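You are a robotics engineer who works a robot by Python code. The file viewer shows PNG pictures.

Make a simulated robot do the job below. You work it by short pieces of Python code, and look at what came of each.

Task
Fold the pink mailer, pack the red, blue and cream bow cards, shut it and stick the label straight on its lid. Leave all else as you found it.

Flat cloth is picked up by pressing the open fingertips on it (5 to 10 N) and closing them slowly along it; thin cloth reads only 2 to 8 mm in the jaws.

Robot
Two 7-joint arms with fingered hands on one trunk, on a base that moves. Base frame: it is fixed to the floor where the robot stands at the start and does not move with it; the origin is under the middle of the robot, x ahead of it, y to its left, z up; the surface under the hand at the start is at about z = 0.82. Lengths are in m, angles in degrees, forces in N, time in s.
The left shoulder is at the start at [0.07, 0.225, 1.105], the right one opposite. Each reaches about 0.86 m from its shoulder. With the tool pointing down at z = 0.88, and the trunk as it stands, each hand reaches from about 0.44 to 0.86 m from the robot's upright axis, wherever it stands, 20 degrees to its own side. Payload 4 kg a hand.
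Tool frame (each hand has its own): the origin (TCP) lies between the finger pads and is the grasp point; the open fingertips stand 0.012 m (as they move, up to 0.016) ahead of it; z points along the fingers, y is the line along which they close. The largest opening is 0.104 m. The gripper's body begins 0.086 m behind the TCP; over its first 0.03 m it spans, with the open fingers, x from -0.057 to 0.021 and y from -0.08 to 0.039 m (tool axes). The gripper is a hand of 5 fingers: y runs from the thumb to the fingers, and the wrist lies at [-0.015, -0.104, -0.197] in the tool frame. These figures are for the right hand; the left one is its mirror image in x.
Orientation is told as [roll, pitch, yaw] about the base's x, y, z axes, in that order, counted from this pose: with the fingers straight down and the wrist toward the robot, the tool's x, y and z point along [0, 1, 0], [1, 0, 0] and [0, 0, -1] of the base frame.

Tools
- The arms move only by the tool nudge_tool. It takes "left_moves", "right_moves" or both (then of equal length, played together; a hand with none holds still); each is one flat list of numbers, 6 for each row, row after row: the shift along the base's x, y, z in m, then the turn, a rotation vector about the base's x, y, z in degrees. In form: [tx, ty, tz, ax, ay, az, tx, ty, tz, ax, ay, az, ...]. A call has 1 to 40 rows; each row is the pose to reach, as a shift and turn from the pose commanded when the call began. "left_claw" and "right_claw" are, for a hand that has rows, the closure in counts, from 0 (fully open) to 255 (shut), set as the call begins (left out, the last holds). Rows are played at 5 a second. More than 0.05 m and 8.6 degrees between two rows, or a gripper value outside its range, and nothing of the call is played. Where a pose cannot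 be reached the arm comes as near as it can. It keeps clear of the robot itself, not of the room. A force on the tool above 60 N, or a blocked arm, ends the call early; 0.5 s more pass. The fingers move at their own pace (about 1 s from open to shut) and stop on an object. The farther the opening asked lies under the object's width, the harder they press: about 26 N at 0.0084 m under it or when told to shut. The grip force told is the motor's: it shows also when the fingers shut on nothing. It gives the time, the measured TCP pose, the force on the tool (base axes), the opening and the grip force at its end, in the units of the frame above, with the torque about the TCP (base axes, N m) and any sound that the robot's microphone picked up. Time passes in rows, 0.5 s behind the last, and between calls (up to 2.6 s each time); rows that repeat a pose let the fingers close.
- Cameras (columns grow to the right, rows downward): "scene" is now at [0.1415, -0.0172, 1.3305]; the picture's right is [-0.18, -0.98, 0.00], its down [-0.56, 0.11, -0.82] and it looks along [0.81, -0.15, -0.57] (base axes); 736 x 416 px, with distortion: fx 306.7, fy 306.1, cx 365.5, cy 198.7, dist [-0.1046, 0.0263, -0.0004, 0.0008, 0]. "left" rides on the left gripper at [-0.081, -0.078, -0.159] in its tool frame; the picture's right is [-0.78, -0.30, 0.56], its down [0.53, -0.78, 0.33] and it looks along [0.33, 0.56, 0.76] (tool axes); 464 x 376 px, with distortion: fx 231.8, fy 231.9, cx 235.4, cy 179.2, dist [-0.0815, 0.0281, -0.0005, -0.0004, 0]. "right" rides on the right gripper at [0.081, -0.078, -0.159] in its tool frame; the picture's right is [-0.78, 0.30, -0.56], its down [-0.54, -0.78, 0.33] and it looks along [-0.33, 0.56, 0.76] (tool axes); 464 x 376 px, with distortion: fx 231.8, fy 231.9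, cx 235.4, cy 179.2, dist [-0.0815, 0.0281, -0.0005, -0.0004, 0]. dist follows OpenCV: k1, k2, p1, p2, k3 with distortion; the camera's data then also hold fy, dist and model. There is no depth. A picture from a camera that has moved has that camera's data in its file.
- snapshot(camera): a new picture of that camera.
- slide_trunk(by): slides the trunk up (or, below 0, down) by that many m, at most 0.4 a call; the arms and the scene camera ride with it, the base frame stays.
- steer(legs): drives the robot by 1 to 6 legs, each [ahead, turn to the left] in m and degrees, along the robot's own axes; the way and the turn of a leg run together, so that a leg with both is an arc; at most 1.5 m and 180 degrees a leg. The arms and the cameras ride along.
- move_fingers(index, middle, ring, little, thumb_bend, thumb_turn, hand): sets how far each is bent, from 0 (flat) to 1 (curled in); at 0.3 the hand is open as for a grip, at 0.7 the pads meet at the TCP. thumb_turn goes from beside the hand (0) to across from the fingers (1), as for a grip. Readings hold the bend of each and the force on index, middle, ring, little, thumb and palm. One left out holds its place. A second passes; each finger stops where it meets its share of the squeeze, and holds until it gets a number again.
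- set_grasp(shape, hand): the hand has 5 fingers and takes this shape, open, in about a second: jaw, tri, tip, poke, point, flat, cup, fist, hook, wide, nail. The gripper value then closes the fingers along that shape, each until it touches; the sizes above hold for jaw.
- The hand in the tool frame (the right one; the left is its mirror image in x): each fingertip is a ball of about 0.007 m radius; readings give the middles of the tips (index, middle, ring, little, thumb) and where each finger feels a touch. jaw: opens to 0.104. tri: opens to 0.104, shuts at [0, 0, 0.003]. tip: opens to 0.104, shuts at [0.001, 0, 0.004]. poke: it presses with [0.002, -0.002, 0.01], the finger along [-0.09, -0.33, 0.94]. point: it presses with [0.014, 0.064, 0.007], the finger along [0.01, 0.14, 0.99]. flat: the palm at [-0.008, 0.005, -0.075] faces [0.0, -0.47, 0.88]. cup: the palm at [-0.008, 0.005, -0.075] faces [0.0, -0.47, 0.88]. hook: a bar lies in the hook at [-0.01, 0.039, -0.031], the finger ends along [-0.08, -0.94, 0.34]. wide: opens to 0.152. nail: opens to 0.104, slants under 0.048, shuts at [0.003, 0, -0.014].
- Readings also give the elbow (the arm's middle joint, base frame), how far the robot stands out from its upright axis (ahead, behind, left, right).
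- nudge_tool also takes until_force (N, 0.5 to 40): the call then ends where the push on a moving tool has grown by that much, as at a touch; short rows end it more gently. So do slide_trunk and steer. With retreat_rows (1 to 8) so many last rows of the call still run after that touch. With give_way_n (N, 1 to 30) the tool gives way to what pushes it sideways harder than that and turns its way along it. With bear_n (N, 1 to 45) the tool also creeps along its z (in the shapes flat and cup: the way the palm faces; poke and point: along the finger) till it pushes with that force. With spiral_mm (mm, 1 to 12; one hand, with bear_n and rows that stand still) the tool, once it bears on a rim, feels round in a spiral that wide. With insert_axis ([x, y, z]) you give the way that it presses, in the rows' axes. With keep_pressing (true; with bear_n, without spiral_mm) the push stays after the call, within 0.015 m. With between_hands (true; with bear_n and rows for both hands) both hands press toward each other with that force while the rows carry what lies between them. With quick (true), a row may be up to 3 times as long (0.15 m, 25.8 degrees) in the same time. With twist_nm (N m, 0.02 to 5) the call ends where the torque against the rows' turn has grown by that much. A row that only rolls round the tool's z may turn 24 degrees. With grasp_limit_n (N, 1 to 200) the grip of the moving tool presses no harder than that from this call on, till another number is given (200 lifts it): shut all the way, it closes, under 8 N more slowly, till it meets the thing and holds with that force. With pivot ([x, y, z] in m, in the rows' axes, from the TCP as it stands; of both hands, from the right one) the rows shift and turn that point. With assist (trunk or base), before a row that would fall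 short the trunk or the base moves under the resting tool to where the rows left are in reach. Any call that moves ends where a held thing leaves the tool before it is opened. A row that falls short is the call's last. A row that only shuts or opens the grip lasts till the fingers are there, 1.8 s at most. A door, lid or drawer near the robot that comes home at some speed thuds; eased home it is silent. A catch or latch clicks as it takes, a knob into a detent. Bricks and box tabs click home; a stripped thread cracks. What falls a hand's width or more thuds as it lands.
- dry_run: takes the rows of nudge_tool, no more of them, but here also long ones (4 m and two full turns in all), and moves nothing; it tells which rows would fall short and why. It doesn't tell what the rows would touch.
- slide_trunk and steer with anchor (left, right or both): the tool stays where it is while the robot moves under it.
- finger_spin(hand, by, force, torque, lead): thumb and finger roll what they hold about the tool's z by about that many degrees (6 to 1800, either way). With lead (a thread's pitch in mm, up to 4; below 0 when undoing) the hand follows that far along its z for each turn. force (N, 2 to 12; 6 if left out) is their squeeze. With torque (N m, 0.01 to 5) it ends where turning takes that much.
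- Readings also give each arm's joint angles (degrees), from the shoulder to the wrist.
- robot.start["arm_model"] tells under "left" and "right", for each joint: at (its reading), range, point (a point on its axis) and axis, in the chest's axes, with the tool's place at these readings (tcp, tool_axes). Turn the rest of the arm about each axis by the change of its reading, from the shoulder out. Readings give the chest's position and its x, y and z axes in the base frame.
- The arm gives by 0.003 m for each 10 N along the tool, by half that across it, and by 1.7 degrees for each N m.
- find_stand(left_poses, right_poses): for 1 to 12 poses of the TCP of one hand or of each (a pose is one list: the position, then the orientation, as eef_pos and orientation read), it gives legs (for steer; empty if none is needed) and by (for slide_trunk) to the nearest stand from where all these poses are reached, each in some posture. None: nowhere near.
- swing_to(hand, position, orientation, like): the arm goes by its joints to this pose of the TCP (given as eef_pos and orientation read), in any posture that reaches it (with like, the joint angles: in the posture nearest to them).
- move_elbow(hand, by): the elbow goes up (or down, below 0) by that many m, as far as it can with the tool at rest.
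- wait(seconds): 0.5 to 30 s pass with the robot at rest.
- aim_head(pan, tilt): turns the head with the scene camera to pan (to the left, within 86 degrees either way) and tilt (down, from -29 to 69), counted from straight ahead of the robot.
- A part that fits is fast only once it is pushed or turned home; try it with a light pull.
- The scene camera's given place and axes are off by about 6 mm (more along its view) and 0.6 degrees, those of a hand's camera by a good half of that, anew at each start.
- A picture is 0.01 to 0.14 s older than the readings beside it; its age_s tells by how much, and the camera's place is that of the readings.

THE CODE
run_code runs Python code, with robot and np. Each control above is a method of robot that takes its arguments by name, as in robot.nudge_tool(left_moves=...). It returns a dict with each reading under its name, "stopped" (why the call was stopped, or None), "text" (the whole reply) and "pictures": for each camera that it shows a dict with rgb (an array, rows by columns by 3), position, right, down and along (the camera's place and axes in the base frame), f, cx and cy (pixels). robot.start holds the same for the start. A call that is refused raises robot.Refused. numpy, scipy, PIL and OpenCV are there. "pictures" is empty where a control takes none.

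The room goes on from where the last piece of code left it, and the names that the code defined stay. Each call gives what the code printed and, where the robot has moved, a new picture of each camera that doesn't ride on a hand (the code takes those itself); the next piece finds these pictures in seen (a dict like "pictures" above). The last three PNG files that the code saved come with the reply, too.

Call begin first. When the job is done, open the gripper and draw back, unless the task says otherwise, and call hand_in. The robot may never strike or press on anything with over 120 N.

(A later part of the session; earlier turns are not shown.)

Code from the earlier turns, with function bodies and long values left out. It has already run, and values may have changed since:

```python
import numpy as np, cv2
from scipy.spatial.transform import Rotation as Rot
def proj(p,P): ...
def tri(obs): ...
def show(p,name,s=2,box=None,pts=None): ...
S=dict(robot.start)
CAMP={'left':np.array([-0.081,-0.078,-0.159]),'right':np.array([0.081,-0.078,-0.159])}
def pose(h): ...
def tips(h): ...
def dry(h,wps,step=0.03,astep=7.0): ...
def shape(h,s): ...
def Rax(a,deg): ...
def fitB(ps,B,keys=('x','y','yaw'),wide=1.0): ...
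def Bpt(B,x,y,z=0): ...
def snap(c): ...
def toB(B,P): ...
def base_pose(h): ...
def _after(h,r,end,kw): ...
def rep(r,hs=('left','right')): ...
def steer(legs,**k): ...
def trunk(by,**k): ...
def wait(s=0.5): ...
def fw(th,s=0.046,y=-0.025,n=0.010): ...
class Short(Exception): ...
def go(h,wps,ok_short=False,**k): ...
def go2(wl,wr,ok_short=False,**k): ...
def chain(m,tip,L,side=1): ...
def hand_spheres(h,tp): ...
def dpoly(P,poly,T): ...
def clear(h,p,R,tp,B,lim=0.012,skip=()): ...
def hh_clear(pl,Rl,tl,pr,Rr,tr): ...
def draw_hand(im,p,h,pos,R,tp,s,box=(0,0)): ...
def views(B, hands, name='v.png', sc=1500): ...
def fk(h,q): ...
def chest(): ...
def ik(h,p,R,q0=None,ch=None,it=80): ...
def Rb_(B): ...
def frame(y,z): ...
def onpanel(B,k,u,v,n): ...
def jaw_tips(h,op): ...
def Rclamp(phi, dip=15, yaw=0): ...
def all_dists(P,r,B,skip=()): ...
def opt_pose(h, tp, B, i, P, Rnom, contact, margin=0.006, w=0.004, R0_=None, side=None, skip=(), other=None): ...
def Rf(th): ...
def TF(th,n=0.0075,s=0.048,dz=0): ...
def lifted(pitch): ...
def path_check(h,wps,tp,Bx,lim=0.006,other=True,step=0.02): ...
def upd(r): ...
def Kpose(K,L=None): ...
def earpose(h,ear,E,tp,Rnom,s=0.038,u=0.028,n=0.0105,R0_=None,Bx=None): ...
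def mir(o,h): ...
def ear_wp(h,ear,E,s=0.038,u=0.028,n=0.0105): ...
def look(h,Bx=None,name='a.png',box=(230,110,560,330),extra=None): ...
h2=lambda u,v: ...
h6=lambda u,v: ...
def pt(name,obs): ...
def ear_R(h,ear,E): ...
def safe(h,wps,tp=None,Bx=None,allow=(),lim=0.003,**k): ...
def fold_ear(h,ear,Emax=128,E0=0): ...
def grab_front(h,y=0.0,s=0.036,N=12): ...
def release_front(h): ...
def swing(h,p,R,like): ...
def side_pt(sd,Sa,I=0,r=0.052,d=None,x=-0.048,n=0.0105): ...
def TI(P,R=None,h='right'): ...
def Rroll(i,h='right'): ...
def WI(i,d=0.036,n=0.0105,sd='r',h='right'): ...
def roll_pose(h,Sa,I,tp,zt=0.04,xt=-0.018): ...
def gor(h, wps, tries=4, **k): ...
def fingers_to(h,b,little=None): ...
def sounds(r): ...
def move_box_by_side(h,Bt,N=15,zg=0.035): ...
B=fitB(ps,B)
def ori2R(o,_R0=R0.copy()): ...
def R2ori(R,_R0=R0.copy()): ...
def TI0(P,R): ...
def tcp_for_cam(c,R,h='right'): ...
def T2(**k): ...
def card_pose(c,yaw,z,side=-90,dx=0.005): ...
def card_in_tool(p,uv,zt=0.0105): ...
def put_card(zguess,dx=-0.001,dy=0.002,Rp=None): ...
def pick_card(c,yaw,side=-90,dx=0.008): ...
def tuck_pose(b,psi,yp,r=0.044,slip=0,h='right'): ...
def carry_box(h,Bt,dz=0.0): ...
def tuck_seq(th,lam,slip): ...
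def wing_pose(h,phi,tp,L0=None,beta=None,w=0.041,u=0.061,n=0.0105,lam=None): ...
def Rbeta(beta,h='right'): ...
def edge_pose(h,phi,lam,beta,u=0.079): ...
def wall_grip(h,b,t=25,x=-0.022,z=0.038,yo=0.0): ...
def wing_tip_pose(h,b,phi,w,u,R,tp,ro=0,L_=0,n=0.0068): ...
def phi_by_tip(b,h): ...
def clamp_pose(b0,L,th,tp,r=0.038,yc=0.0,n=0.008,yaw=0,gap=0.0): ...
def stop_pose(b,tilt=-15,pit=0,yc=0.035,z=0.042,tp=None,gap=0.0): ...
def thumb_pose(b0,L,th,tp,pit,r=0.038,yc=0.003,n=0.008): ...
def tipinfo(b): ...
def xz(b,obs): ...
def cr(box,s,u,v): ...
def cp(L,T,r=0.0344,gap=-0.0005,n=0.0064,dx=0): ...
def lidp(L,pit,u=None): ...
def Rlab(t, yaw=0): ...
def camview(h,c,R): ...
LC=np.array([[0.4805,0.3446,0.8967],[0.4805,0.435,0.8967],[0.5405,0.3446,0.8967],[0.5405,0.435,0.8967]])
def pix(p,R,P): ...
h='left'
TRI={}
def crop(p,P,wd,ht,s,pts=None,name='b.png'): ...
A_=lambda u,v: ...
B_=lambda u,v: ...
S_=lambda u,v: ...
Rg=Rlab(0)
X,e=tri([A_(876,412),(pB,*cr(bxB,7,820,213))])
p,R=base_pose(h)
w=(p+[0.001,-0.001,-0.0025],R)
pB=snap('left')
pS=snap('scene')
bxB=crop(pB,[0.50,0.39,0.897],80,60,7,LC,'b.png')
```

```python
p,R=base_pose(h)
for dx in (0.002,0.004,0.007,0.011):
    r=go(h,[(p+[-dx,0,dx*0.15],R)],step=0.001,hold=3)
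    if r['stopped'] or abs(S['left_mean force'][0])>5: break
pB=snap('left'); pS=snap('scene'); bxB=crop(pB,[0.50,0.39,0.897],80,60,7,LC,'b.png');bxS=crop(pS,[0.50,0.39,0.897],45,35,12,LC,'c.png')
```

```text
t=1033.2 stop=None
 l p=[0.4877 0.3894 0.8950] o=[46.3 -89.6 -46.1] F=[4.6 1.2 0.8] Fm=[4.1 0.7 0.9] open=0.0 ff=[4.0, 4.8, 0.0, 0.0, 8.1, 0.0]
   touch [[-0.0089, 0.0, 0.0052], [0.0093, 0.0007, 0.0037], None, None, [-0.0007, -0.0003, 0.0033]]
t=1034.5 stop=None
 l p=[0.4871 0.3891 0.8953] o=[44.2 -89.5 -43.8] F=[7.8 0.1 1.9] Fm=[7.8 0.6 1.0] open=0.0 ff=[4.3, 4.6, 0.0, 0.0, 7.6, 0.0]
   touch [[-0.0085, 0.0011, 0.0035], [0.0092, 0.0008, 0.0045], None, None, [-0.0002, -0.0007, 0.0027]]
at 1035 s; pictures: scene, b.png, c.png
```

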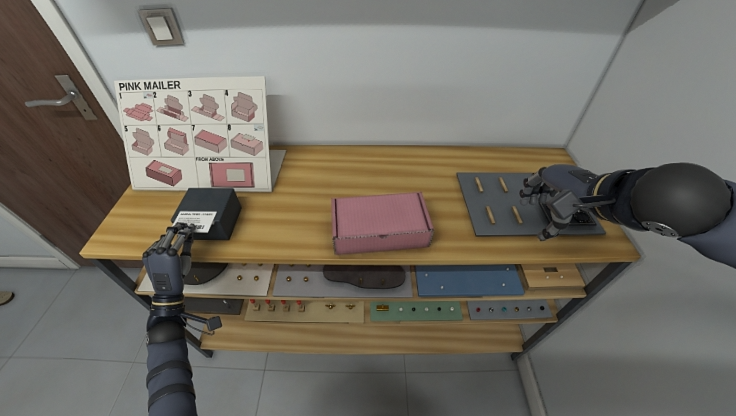

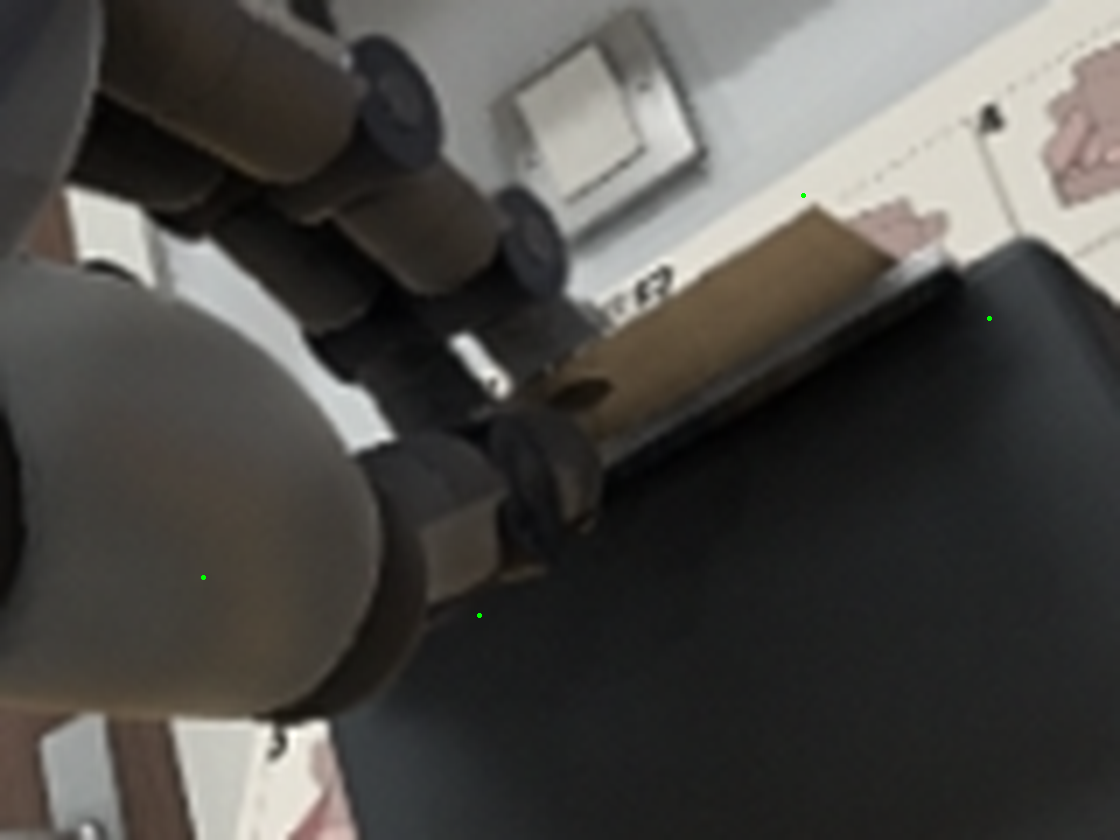

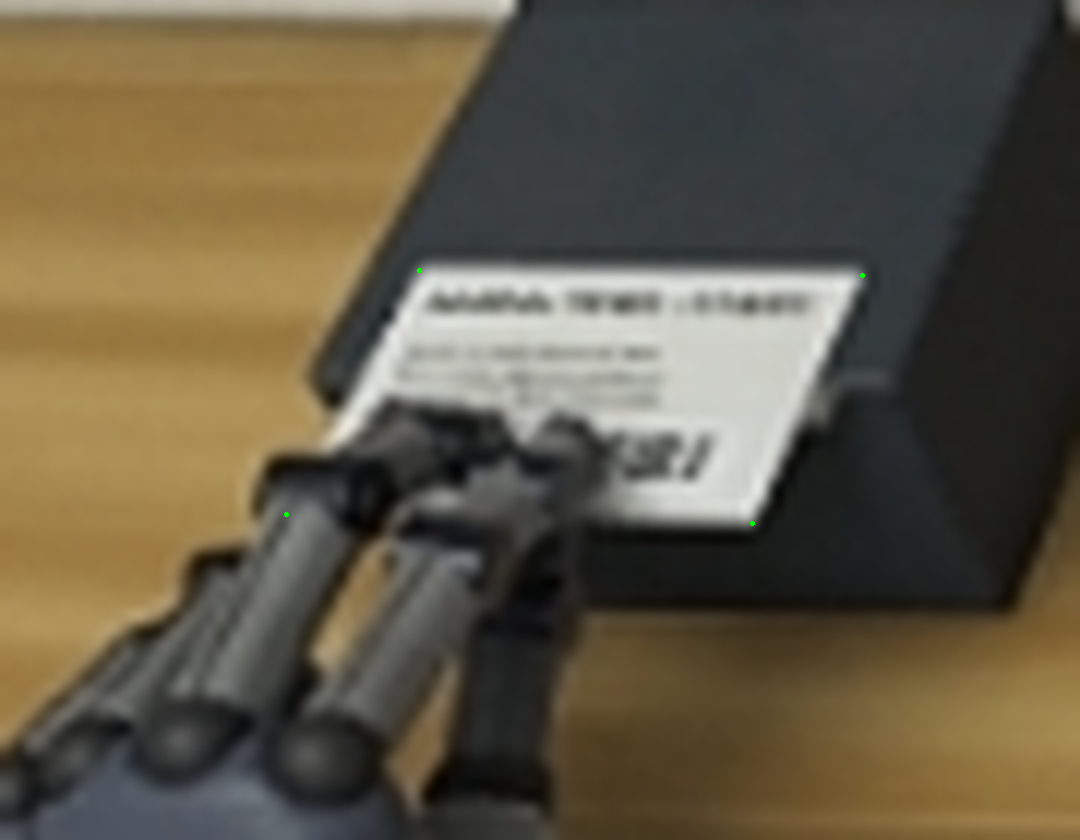

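```python
r=go(h,[(p+[-0.0003,0,0.0005],R)],step=0.001,hold=3)
for dz in (0.002,0.004,0.007):
    r=go(h,[(p+[-0.0003,0,dz],R)],step=0.001,hold=3)
    if r['stopped'] or np.linalg.norm(S['left_mean force'])>6: break
print(S['left_torque'])
pB=snap('left'); pS=snap('scene'); bxB=crop(pB,[0.50,0.39,0.897],80,60,7,LC,'b.png');bxS=crop(pS,[0.50,0.39,0.897],45,35,12,LC,'c.png')
```

```text
t=1036.0 stop=None
 l p=[0.4890 0.3892 0.8958] o=[46.5 -89.5 -46.3] F=[3.3 0.4 1.0] Fm=[2.8 0.4 0.4] open=0.0 ff=[4.9, 4.7, 0.1, 0.0, 8.8, 0.0]
   touch [[-0.008, 0.0002, 0.0046], [0.0094, 0.0003, 0.0043], None, None, [-0.0003, 0.0002, 0.0025]]
t=1037.1 stop=None
 l p=[0.4867 0.3886 0.8957] o=[45.7 -89.5 -45.4] F=[0.3 0.4 0.5] Fm=[0.4 0.1 -0.3] open=0.0 ff=[4.8, 4.9, 0.1, 0.0, 9.5, 0.0]
   touch [[-0.0083, 0.0001, 0.0027], [0.0083, -0.0002, 0.0037], None, None, [0.0007, 0.0, 0.0025]]
t=1038.2 stop=None
 l p=[0.4873 0.3890 0.8987] o=[44.7 -89.5 -44.5] F=[0.9 0.1 0.3] Fm=[0.3 0.1 0.1] open=0.0 ff=[4.4, 5.2, 0.0, 0.0, 9.5, 0.1]
   touch [[-0.0077, -0.0002, 0.0024], [0.0082, -0.0002, 0.0037], None, None, [0.0006, -0.0007, 0.0028]]
t=1039.5 stop=None
 l p=[0.4870 0.3895 0.9013] o=[45.3 -89.6 -45.1] F=[0.3 -0.3 0.5] Fm=[0.0 0.0 -0.1] open=0.0 ff=[4.7, 5.2, 0.0, 0.0, 9.9, 0.1]
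   touch [[-0.0072, 0.0007, 0.0037], [0.0083, -0.0006, 0.0043], None, None, [0.0, 0.0, 0.003]]
[0.06, 0.02, 0.01]
at 1040 s; pictures: scene, b.png, c.png
```

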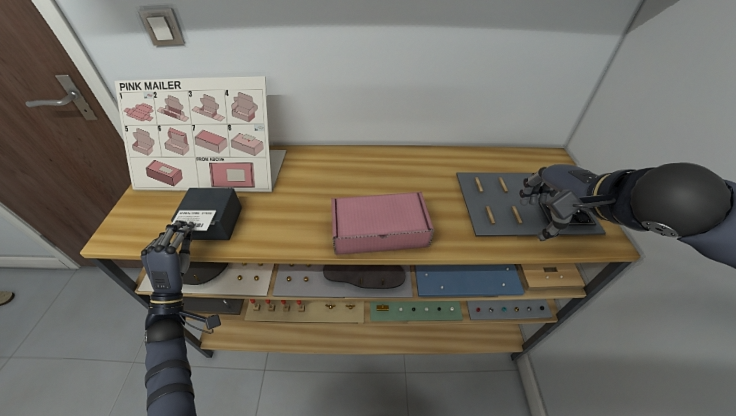

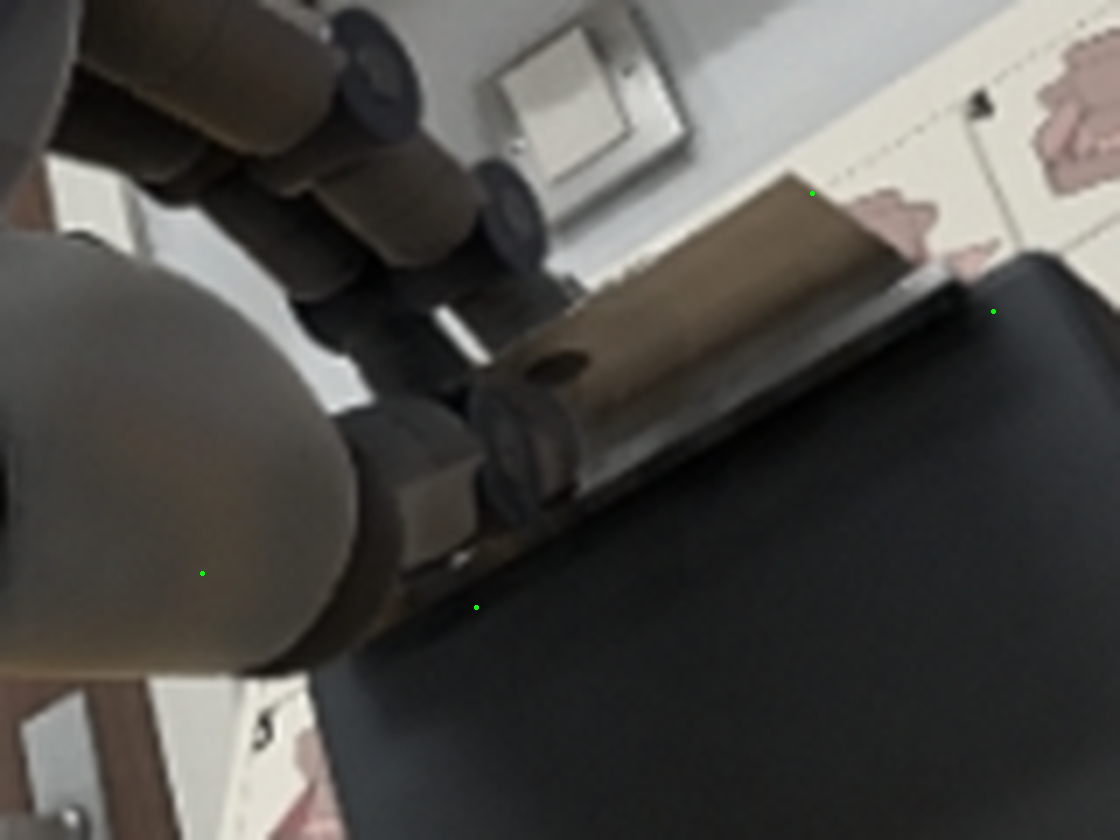

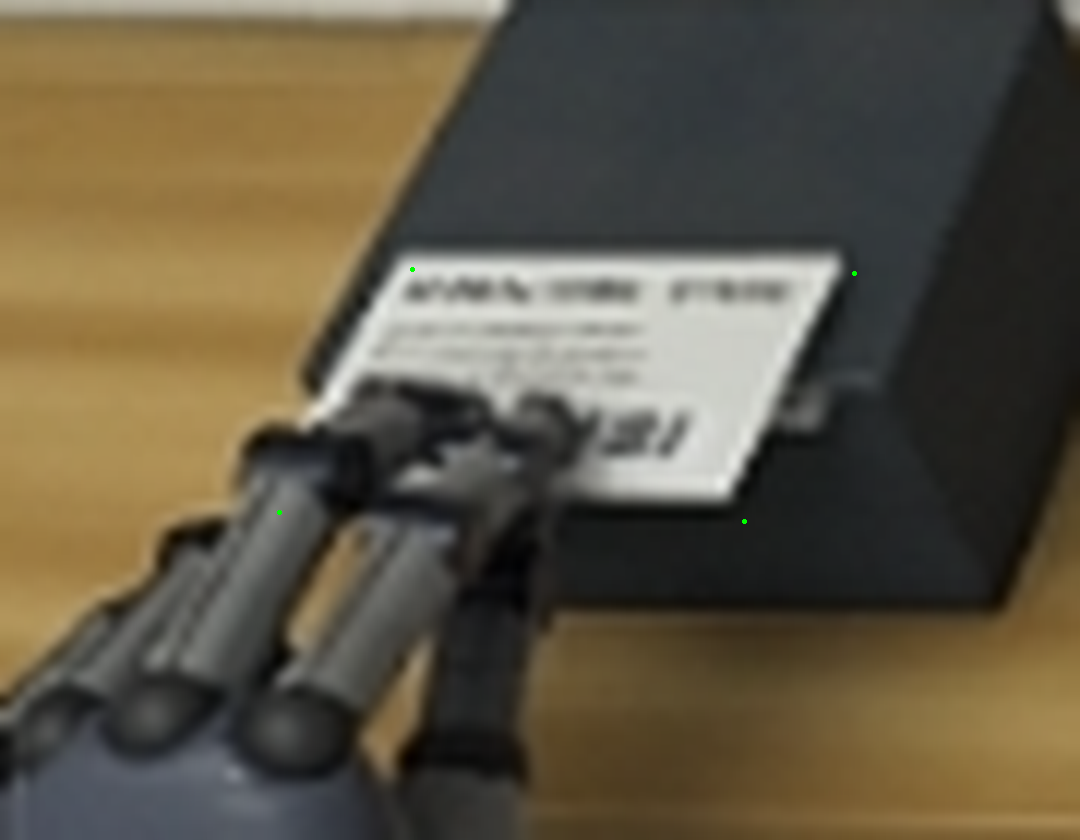

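```python
r=go(h,[(p+[-0.002,0,0.025],R),(p+[-0.02,-0.02,0.07],Rlab(10))],step=0.008,astep=3,hold=3)
pL=snap('left'); pS=snap('scene')
pp,RR=pose(h)
LT=np.array([[-0.0447,-0.0003,-0.0075],[0.0453,-0.0003,-0.0075],[-0.0447,-0.0003,0.0525],[0.0453,-0.0003,0.0525]])
LW=pp+LT@RR.T
bxL=crop(pL,LW.mean(0),80,60,7,LW,'b.png');bxS=crop(pS,LW.mean(0),45,35,12,LW,'c.png'); print(bxL,bxS)
```

```text
t=1042.2 stop=None
 l p=[0.4668 0.3680 0.9655] o=[-0.2 -80.2 0.4] F=[-0.3 -0.2 0.3] Fm=[-0.1 -0.3 0.1] open=0.0 ff=[4.1, 4.9, 0.1, 0.0, 9.2, 0.0]
   touch [[-0.0085, 0.0007, 0.0038], [0.0083, 0.0007, 0.0041], None, None, [0.0004, 0.0007, 0.0034]]
(169, 169, 329, 289) (141, 173, 231, 243)
at 1042 s; pictures: scene, b.png, c.png
```

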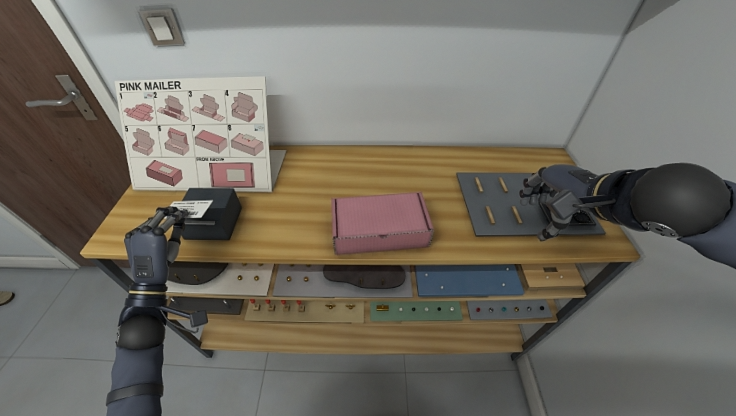

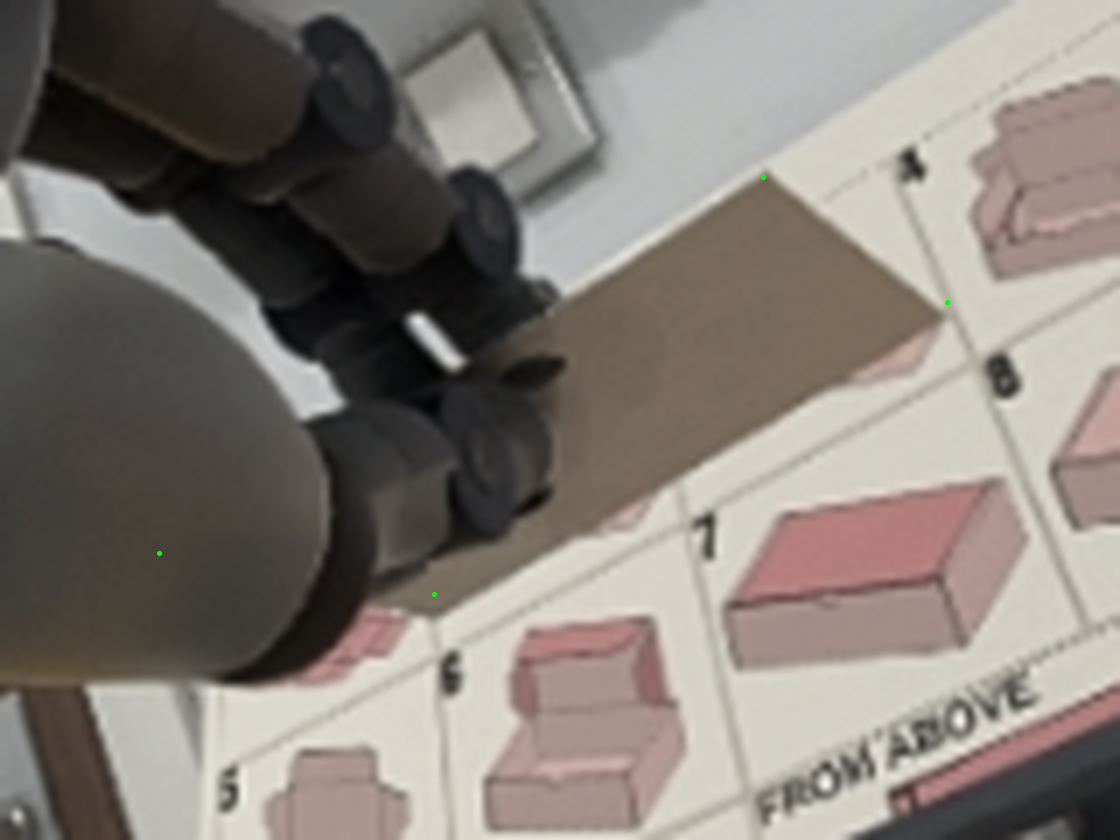

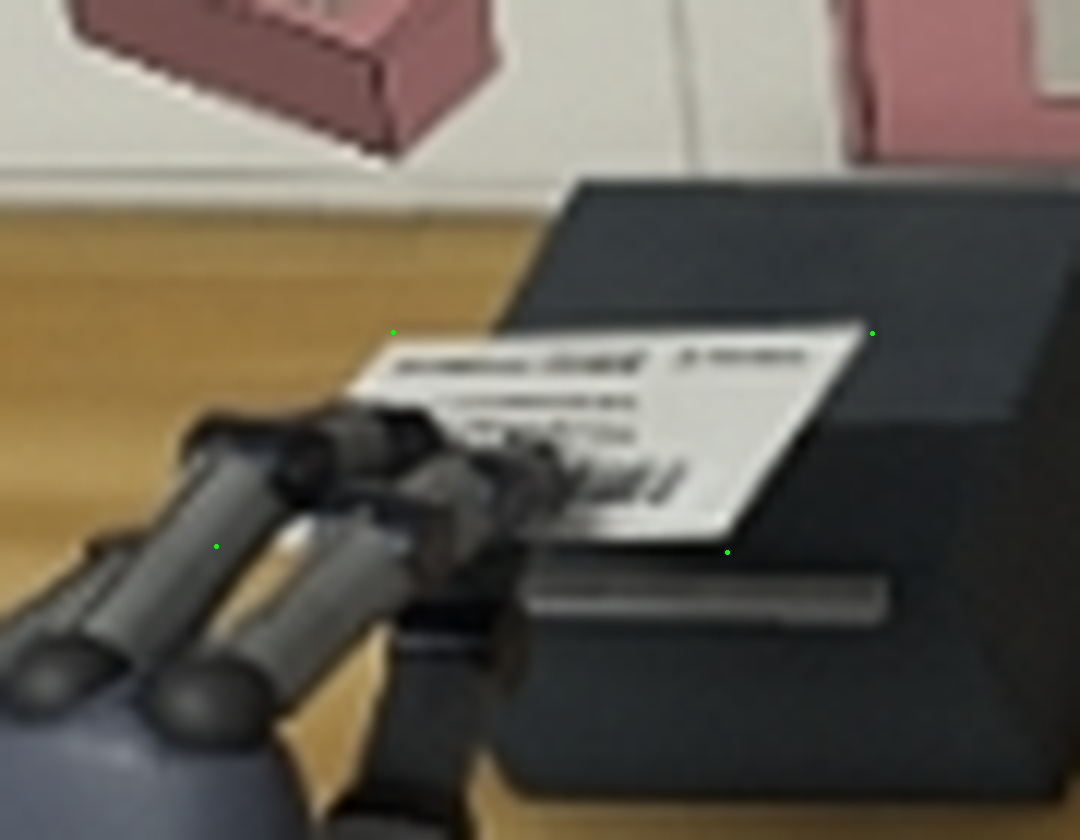

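```python
from scipy.optimize import least_squares
LQ=np.array([[-0.03,-0.045,0],[-0.03,0.045,0],[0.03,-0.045,0],[0.03,0.045,0]])  # nearR nearL farR farL ; label frame x ahead, y left, z up
def fitlab(obs,c0,Ra):
    def res(x):
        Rm=Rot.from_rotvec(x[3:]).as_matrix()@Ra; W=c0+x[:3]+LQ@Rm.T
        return np.concatenate([(proj(p,W[[i]])[0]-[u,v]) for i,(p,u,v) in obs])
    s=least_squares(res,np.zeros(6)); print('res',s.fun.round(1)); return c0+s.x[:3],Rot.from_rotvec(s.x[3:]).as_matrix()@Ra
L_=lambda u,v:(pL,*cr(bxL,7,u,v)); S_=lambda u,v:(pS,*cr(bxS,12,u,v))
T2L=np.array([[0,1,0],[0,0,1],[1,0,0.]])  # label axes in tool axes (columns)
c,Rm=fitlab([(0,L_(765,172)),(2,L_(946,316)),(3,L_(438,616)),(0,S_(727,538)),(2,S_(866,322)),(3,S_(392,338))],LW.mean(0),RR@T2L)
cT=RR.T@(c-pp); RT=RR.T@Rm; print('centre in tool',cT.round(4),'roll,pitch,yaw rel',Rot.from_matrix(T2L.T@RT).as_euler('xyz',degrees=True).round(1))
print(((c+LQ@Rm.T-pp)@RR).round(4))
wps=[(np.array([0.45,0.25,0.99]),Rlab(20,0)),(np.array([0.47,0.1,0.99]),Rlab(30,4)),(np.array([0.50,-0.05,0.98]),Rlab(32,6)),(np.array([0.53,-0.05,0.915]),Rlab(32,6))]
print(dry(h,wps))
q=S['left_joint angles']
for P,R in wps:
    q,e,el=ik('left',P,R,q); print(q.round(),round(e*1000),el.round(3))
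```

```text
res [-0.1  0.2 -0.1 -0.2 -0.2 -0.1  0.1 -0.5  0.4  0.3  0.2  0.2]
centre in tool [ 0.0013 -0.0007  0.0245] roll,pitch,yaw rel [-1.5  2.1  1. ]
[[-0.0442  0.0015 -0.0046]
 [ 0.0457 -0.0008 -0.0063]
 [-0.0431 -0.0007  0.0553]
 [ 0.0468 -0.003   0.0536]]
every row is in reach
[-19.   8.   4. 127. -33.  -1.  42.] 0 [-0.072  0.267  0.882]
[ -1.  11. -35. 126. -62. -46.  58.] 0 [0.026 0.278 0.871]
[ 21.  -1. -60. 103. -68. -71.  67.] 0 [0.147 0.204 0.893]
[ 24.   1. -62.  89. -70. -68.  82.] 0 [0.16  0.213 0.898]
at 1042 s; pictures: scene
```

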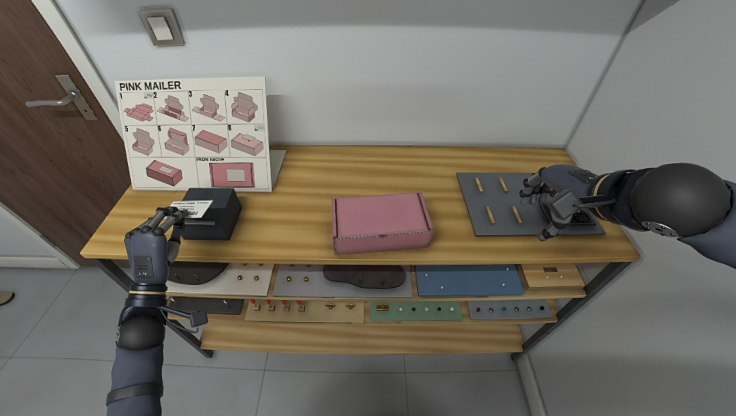

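```python
wp=wps[:3]
print(path_check(h,wp,np.array(S['left_fingertips']),B,0.02))
r=go(h,wp,step=0.015,astep=4,hold=2)
print(S['left_joint angles'],S['left_elbow'])
r=shape('right','poke'); tpk=np.array(S['right_fingertips']); print(tpk)
pics=look(['left','right'],B)
```

```text
{}
t=1049.1 stop=None
 l p=[0.4997 -0.0518 0.9805] o=[0.9 -57.8 5.5] F=[-0.9 -1.0 -0.3] Fm=[0.2 0.1 0.4] open=0.0 ff=[4.8, 4.9, 0.0, 0.0, 9.9, 0.0]
   touch [[-0.0087, 0.0, 0.0036], [0.0095, -0.0004, 0.0039], None, None, [-0.0002, -0.0004, 0.0034]]
[18.8, -2.3, -57.4, 102.7, -69.3, -68.0, 65.4] [0.2583, 0.2168, 0.8853]
[[ 0.0029  0.0057  0.0055]
 [-0.009  -0.0029 -0.0421]
 [-0.0252 -0.0064 -0.0522]
 [-0.0389 -0.0096 -0.0563]
 [ 0.0108  0.0015 -0.0394]]
at 1051 s; pictures: scene, a.png
```

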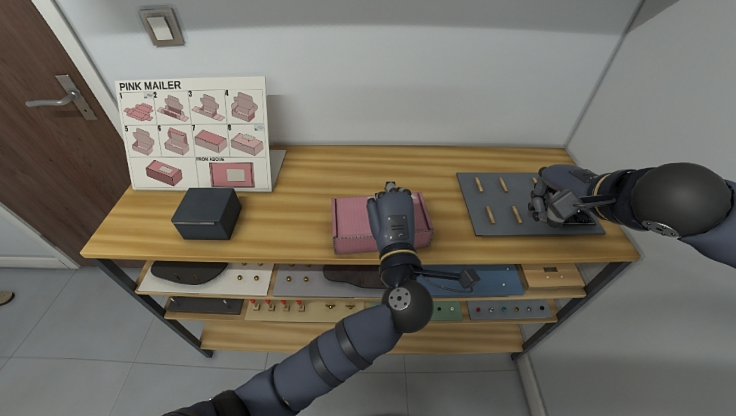

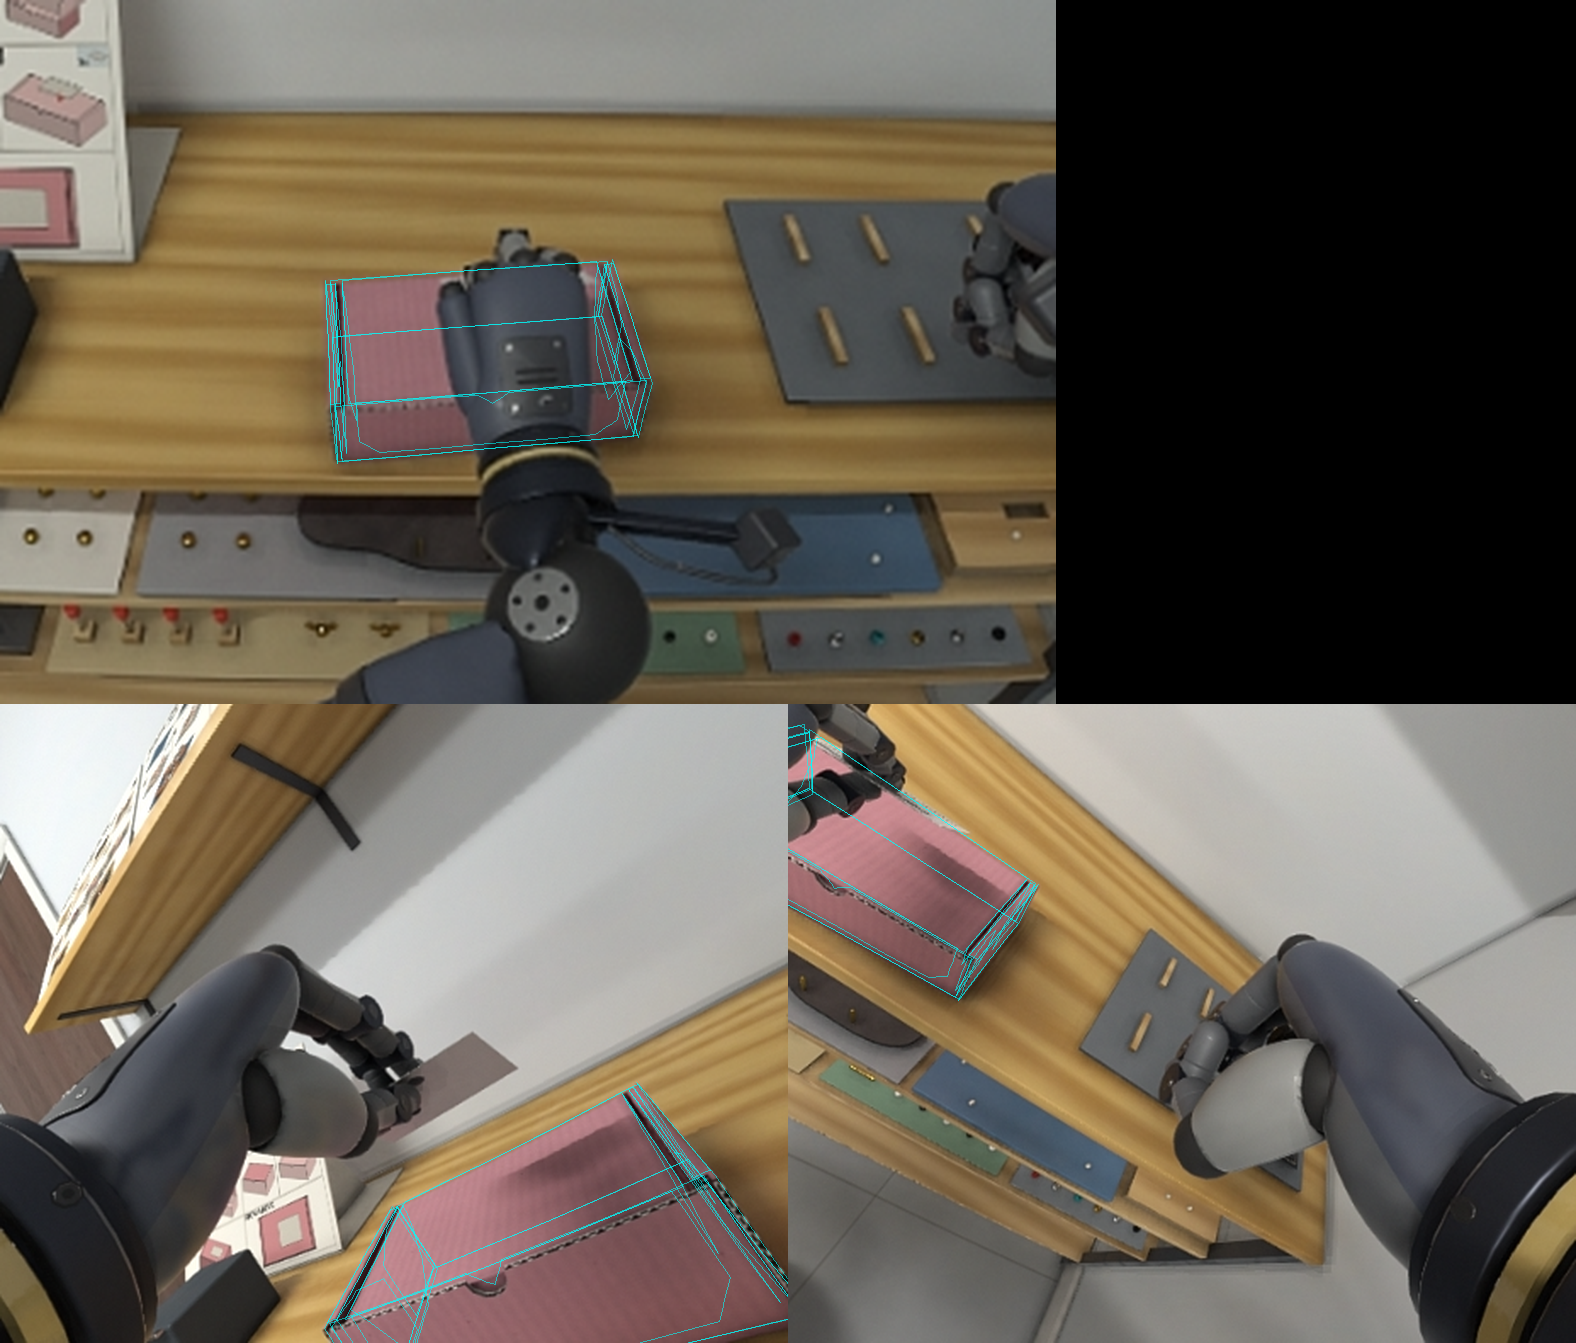

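```python
B2=fitB(pics,B,['x','y','yaw'])
tpl=np.array(S['left_fingertips'])
def lidz(x): return 0.062+0.035*x
def Rpoke(yaw,lx=0,ly=0):
    # finger about vertical, wrist toward the right for yaw 90; lx: body leans to +x, ly: leans to -y
    R=Rb_(B)@ori2R([0,0,yaw])
    d=R@np.array([-0.09,-0.33,0.94]); d/=np.linalg.norm(d); t=Rb_(B)@np.array([-np.tan(np.radians(lx)),np.tan(np.radians(ly)),-1]); t/=np.linalg.norm(t)
    ax=np.cross(d,t); return Rax(ax/np.linalg.norm(ax),np.degrees(np.arccos(d@t)))@R
def leftpose(t,tl,dz=0):
    # label tilt tl, far edge on the lid at box x 0.03; tool tilt t
    R=Rb_(B)@Rlab(t); g=Bpt(B,0.03-0.050*np.cos(np.radians(tl)),-0.019,lidz(0.03)+0.050*np.sin(np.radians(tl))+dz)
    return g-R@np.array([0.0013,-0.0003,0.0036]),R
for t,tl in [(32,34),(35,25),(38,22),(40,21)]:
    pl_,Rl_=leftpose(t,tl); print(t,tl,pl_.round(4),clear('left',pl_,Rl_,tpl,B,0.012),ik('left',pl_,Rl_)[0].round())
pl_,Rl_=leftpose(38,22)
for yaw in (60,90,110):
  for lx,ly in ((0,0),(10,0),(10,15),(20,10)):
    R=Rpoke(yaw,lx,ly); P=Bpt(B,0.022,-0.019,lidz(0.022)+0.011)-R@tpk[0]
    q,e,el=ik('right',P,R); print(yaw,lx,ly,R2ori(R).round(),hh_clear(pl_,Rl_,tpl,P,R,tpk),clear('right',P,R,tpk,B,0.02),q.round(),round(e*1000), toB(B,P+R@CAMP['right']).round(3))
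```

```text
fit {'x': 0.5482, 'y': -0.0297, 'yaw': 5.696} cost 6542
32 34 [ 0.5379 -0.0511  0.9162] {} [ 25.   0. -62.  88. -70. -68.  82.]
35 25 [ 0.5342 -0.0515  0.9095] {'L': ('thumb', 9)} [ 24.   0. -61.  89. -66. -69.  80.]
38 22 [ 0.5333 -0.0516  0.9072] {'F': ('thumb', 12), 'L': ('thumb_tip', 7)} [ 24.   0. -61.  90. -63. -69.  77.]
40 21 [ 0.5331 -0.0517  0.9065] {'L': ('thumb_tip', 6)} [ 25.  -0. -60.  91. -60. -70.  75.]
60 0 0 [  5. -19.  65.] ('index', 'thumb', 8) {'L': ('index_tip', 2)} [ 53.  29. -52.  75.  94. -53. -43.] 0 [-0.101 -0.103  0.208]
60 10 0 [ 14. -14.  61.] ('index', 'thumb', 14) {'L': ('index_tip', 2)} [ 56.  26. -52.  68.  94. -61. -36.] 0 [-0.078 -0.1    0.227]
60 10 15 [ 24. -25.  56.] ('index', 'thumb', 16) {'L': ('index_tip', 2)} [ 47.  23. -37.  64. 100. -62. -46.] 0 [-0.082 -0.132  0.202]
60 20 10 [ 28. -15.  55.] ('index', 'thumb', 21) {'L': ('index_tip', 2)} [ 54.  22. -44.  59.  98. -67. -36.] 0 [-0.056 -0.119  0.229]
90 0 0 [  5. -19.  95.] ('index_tip', 'index', 19) {'L': ('index_tip', 2)} [ 65.  13. -48.  37. 104. -85. -82.] 0 [-0.042 -0.153  0.208]
90 10 0 [ 16. -19.  90.] ('index_tip', 'index', 22) {'L': ('index_tip', 2)} [ 73.   2. -44.  12.  99. -93. -87.] 21 [-0.022 -0.151  0.218]
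90 10 15 [ 18. -33.  89.] ('index_tip', 'index', 21) {'L': ('index_tip', 2)} [  75.   -0.  -39.   12.  107.  -99. -101.] 135 [-0.024 -0.184  0.179]
90 20 10 [ 28. -26.  83.] ('index_tip', 'index', 23) {'L': ('index_tip', 2)} [  79.   -6.  -49.   12.  111. -104.  -98.] 212 [-0.004 -0.172  0.201]
110 0 0 [  5. -19. 115.] ('index_tip', 'index', 19) {'L': ('index_tip', 2)} [  83.  -13.  -61.   12.  108. -109. -124.] 229 [ 0.008 -0.167  0.208]
110 10 0 [ 16. -22. 110.] ('index_tip', 'index', 22) {'L': ('index_tip', 2)} [  83.  -22.  -69.   12.  114. -115. -129.] 343 [ 0.027 -0.167  0.209]
110 10 15 [ 11. -36. 113.] ('index_tip', 'index', 21) {'L': ('index_tip', 2), 'Gr': ('thumb', 20)} [  81.  -20.  -67.   12.  125. -115. -135.] 367 [ 0.027 -0.197  0.166]
110 20 10 [ 25. -33. 105.] ('index_tip', 'index_tip', 23) {'L': ('index_tip', 2)} [  87.  -23.  -82.   12.  120. -115. -172.] 435 [ 0.045 -0.187  0.18 ]
at 1051 s; pictures: none, as the robot has not moved
```

```python
Rk=Rpoke(75,10,0); Pk=Bpt(B,0.022,-0.019,lidz(0.022)+0.011)-Rk@tpk[0]
print(hh_clear(pl_,Rl_,tpl,Pk,Rk,tpk),ik('right',Pk,Rk)[:2])
w=leftpose(32,34,0.012)
r=go('left',[w],step=0.008,astep=3,hold=2)
wr=[(np.array([0.52,-0.20,1.0]),Rpoke(45,0,0)),(Pk+[0,-0.03,0.05],Rk)]
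print(dry('right',wr),path_check('right',wr,tpk,B,0.02))
r=safe('right',wr,lim=0.015,step=0.02,astep=6,hold=2)
print(S['right_joint angles'])
pics=look(['left','right'],B)
```

```text
('index_tip', 'index', 22) (array([ 59.81159207,  18.1148188 , -47.78547698,  49.93999255,
       100.85896792, -75.41402493, -57.70736765]), np.float64(2.1277695714781715e-16))
t=1053.0 stop=None
 l p=[0.5374 -0.0513 0.9296] o=[0.9 -57.8 5.9] F=[-1.0 -0.5 1.1] Fm=[-0.0 0.4 -0.0] open=0.0 ff=[4.5, 5.2, 0.0, 0.1, 9.7, 0.1]
   touch [[-0.0084, 0.0, 0.0025], [0.0069, 0.0007, 0.0039], None, None, [-0.0001, 0.0, 0.0026]]
every row is in reach {}
t=1057.3 stop=None
 r p=[0.5753 -0.0816 0.9512] o=[15.3 -15.8 75.5] F=[0.4 0.1 -1.1] Fm=[0.0 0.1 -0.1] open=0.0 ff=[0.1, 0.0, 0.2, 0.1, 0.0, 0.1]
[66.3, 26.0, -57.1, 55.8, 111.6, -74.7, -54.2]
at 1057 s; pictures: scene, a.png
```

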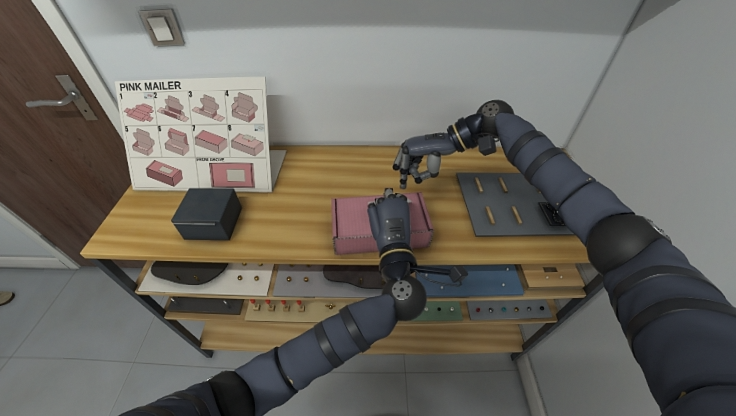

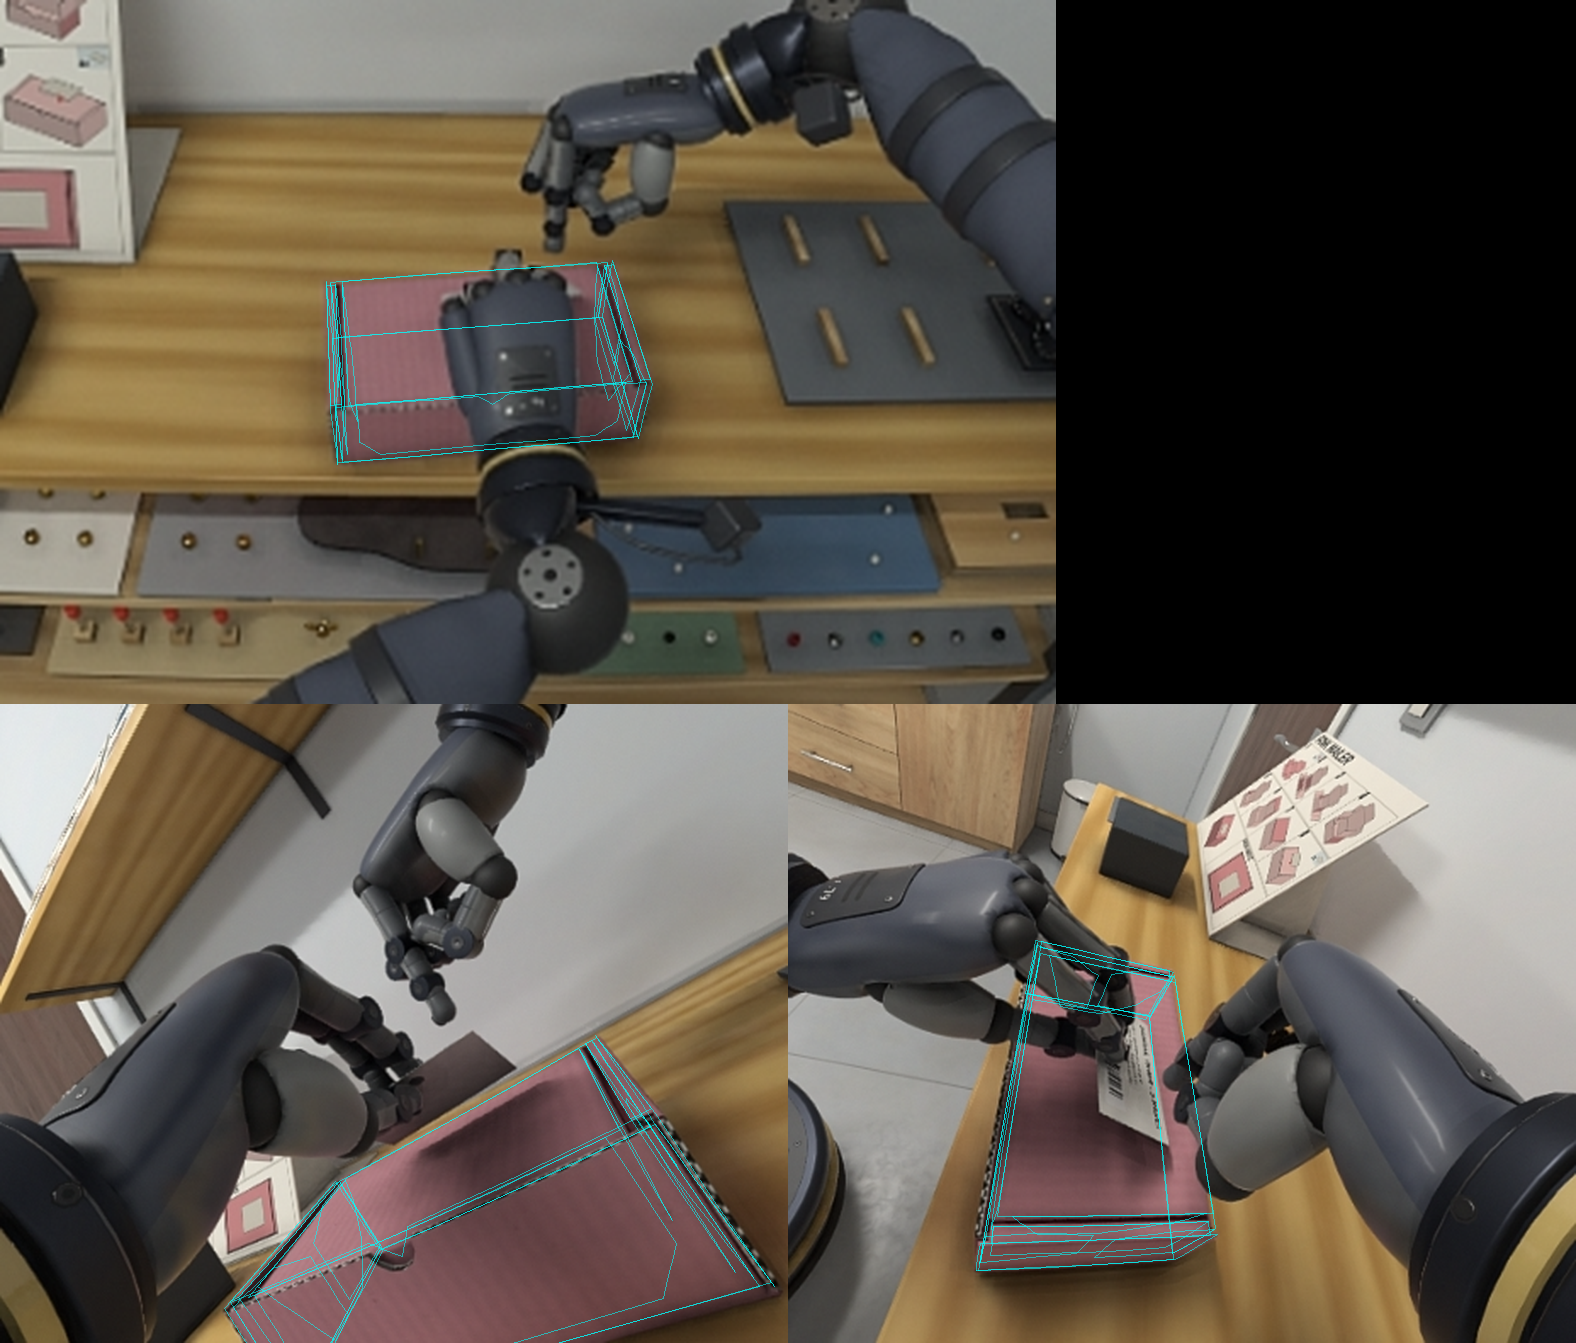

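```python
pp,RR=pose('left'); LW=pp+(cT+LQ@RT.T)@RR.T
print([toB(B,x).round(4) for x in LW])
bxR=(100,130,270,345); show(pics[2],'b.png',6,bxR,LW)
bxL=(120,180,464,376); show(pics[1],'a.png',4.5,bxL,LW)
```

```text
[array([-0.0177, -0.0647,  0.1099]), array([-0.0211,  0.0253,  0.1096]), array([ 0.0318, -0.0629,  0.0761]), array([0.0285, 0.027 , 0.0758])]
at 1057 s; pictures: b.png, a.png
```

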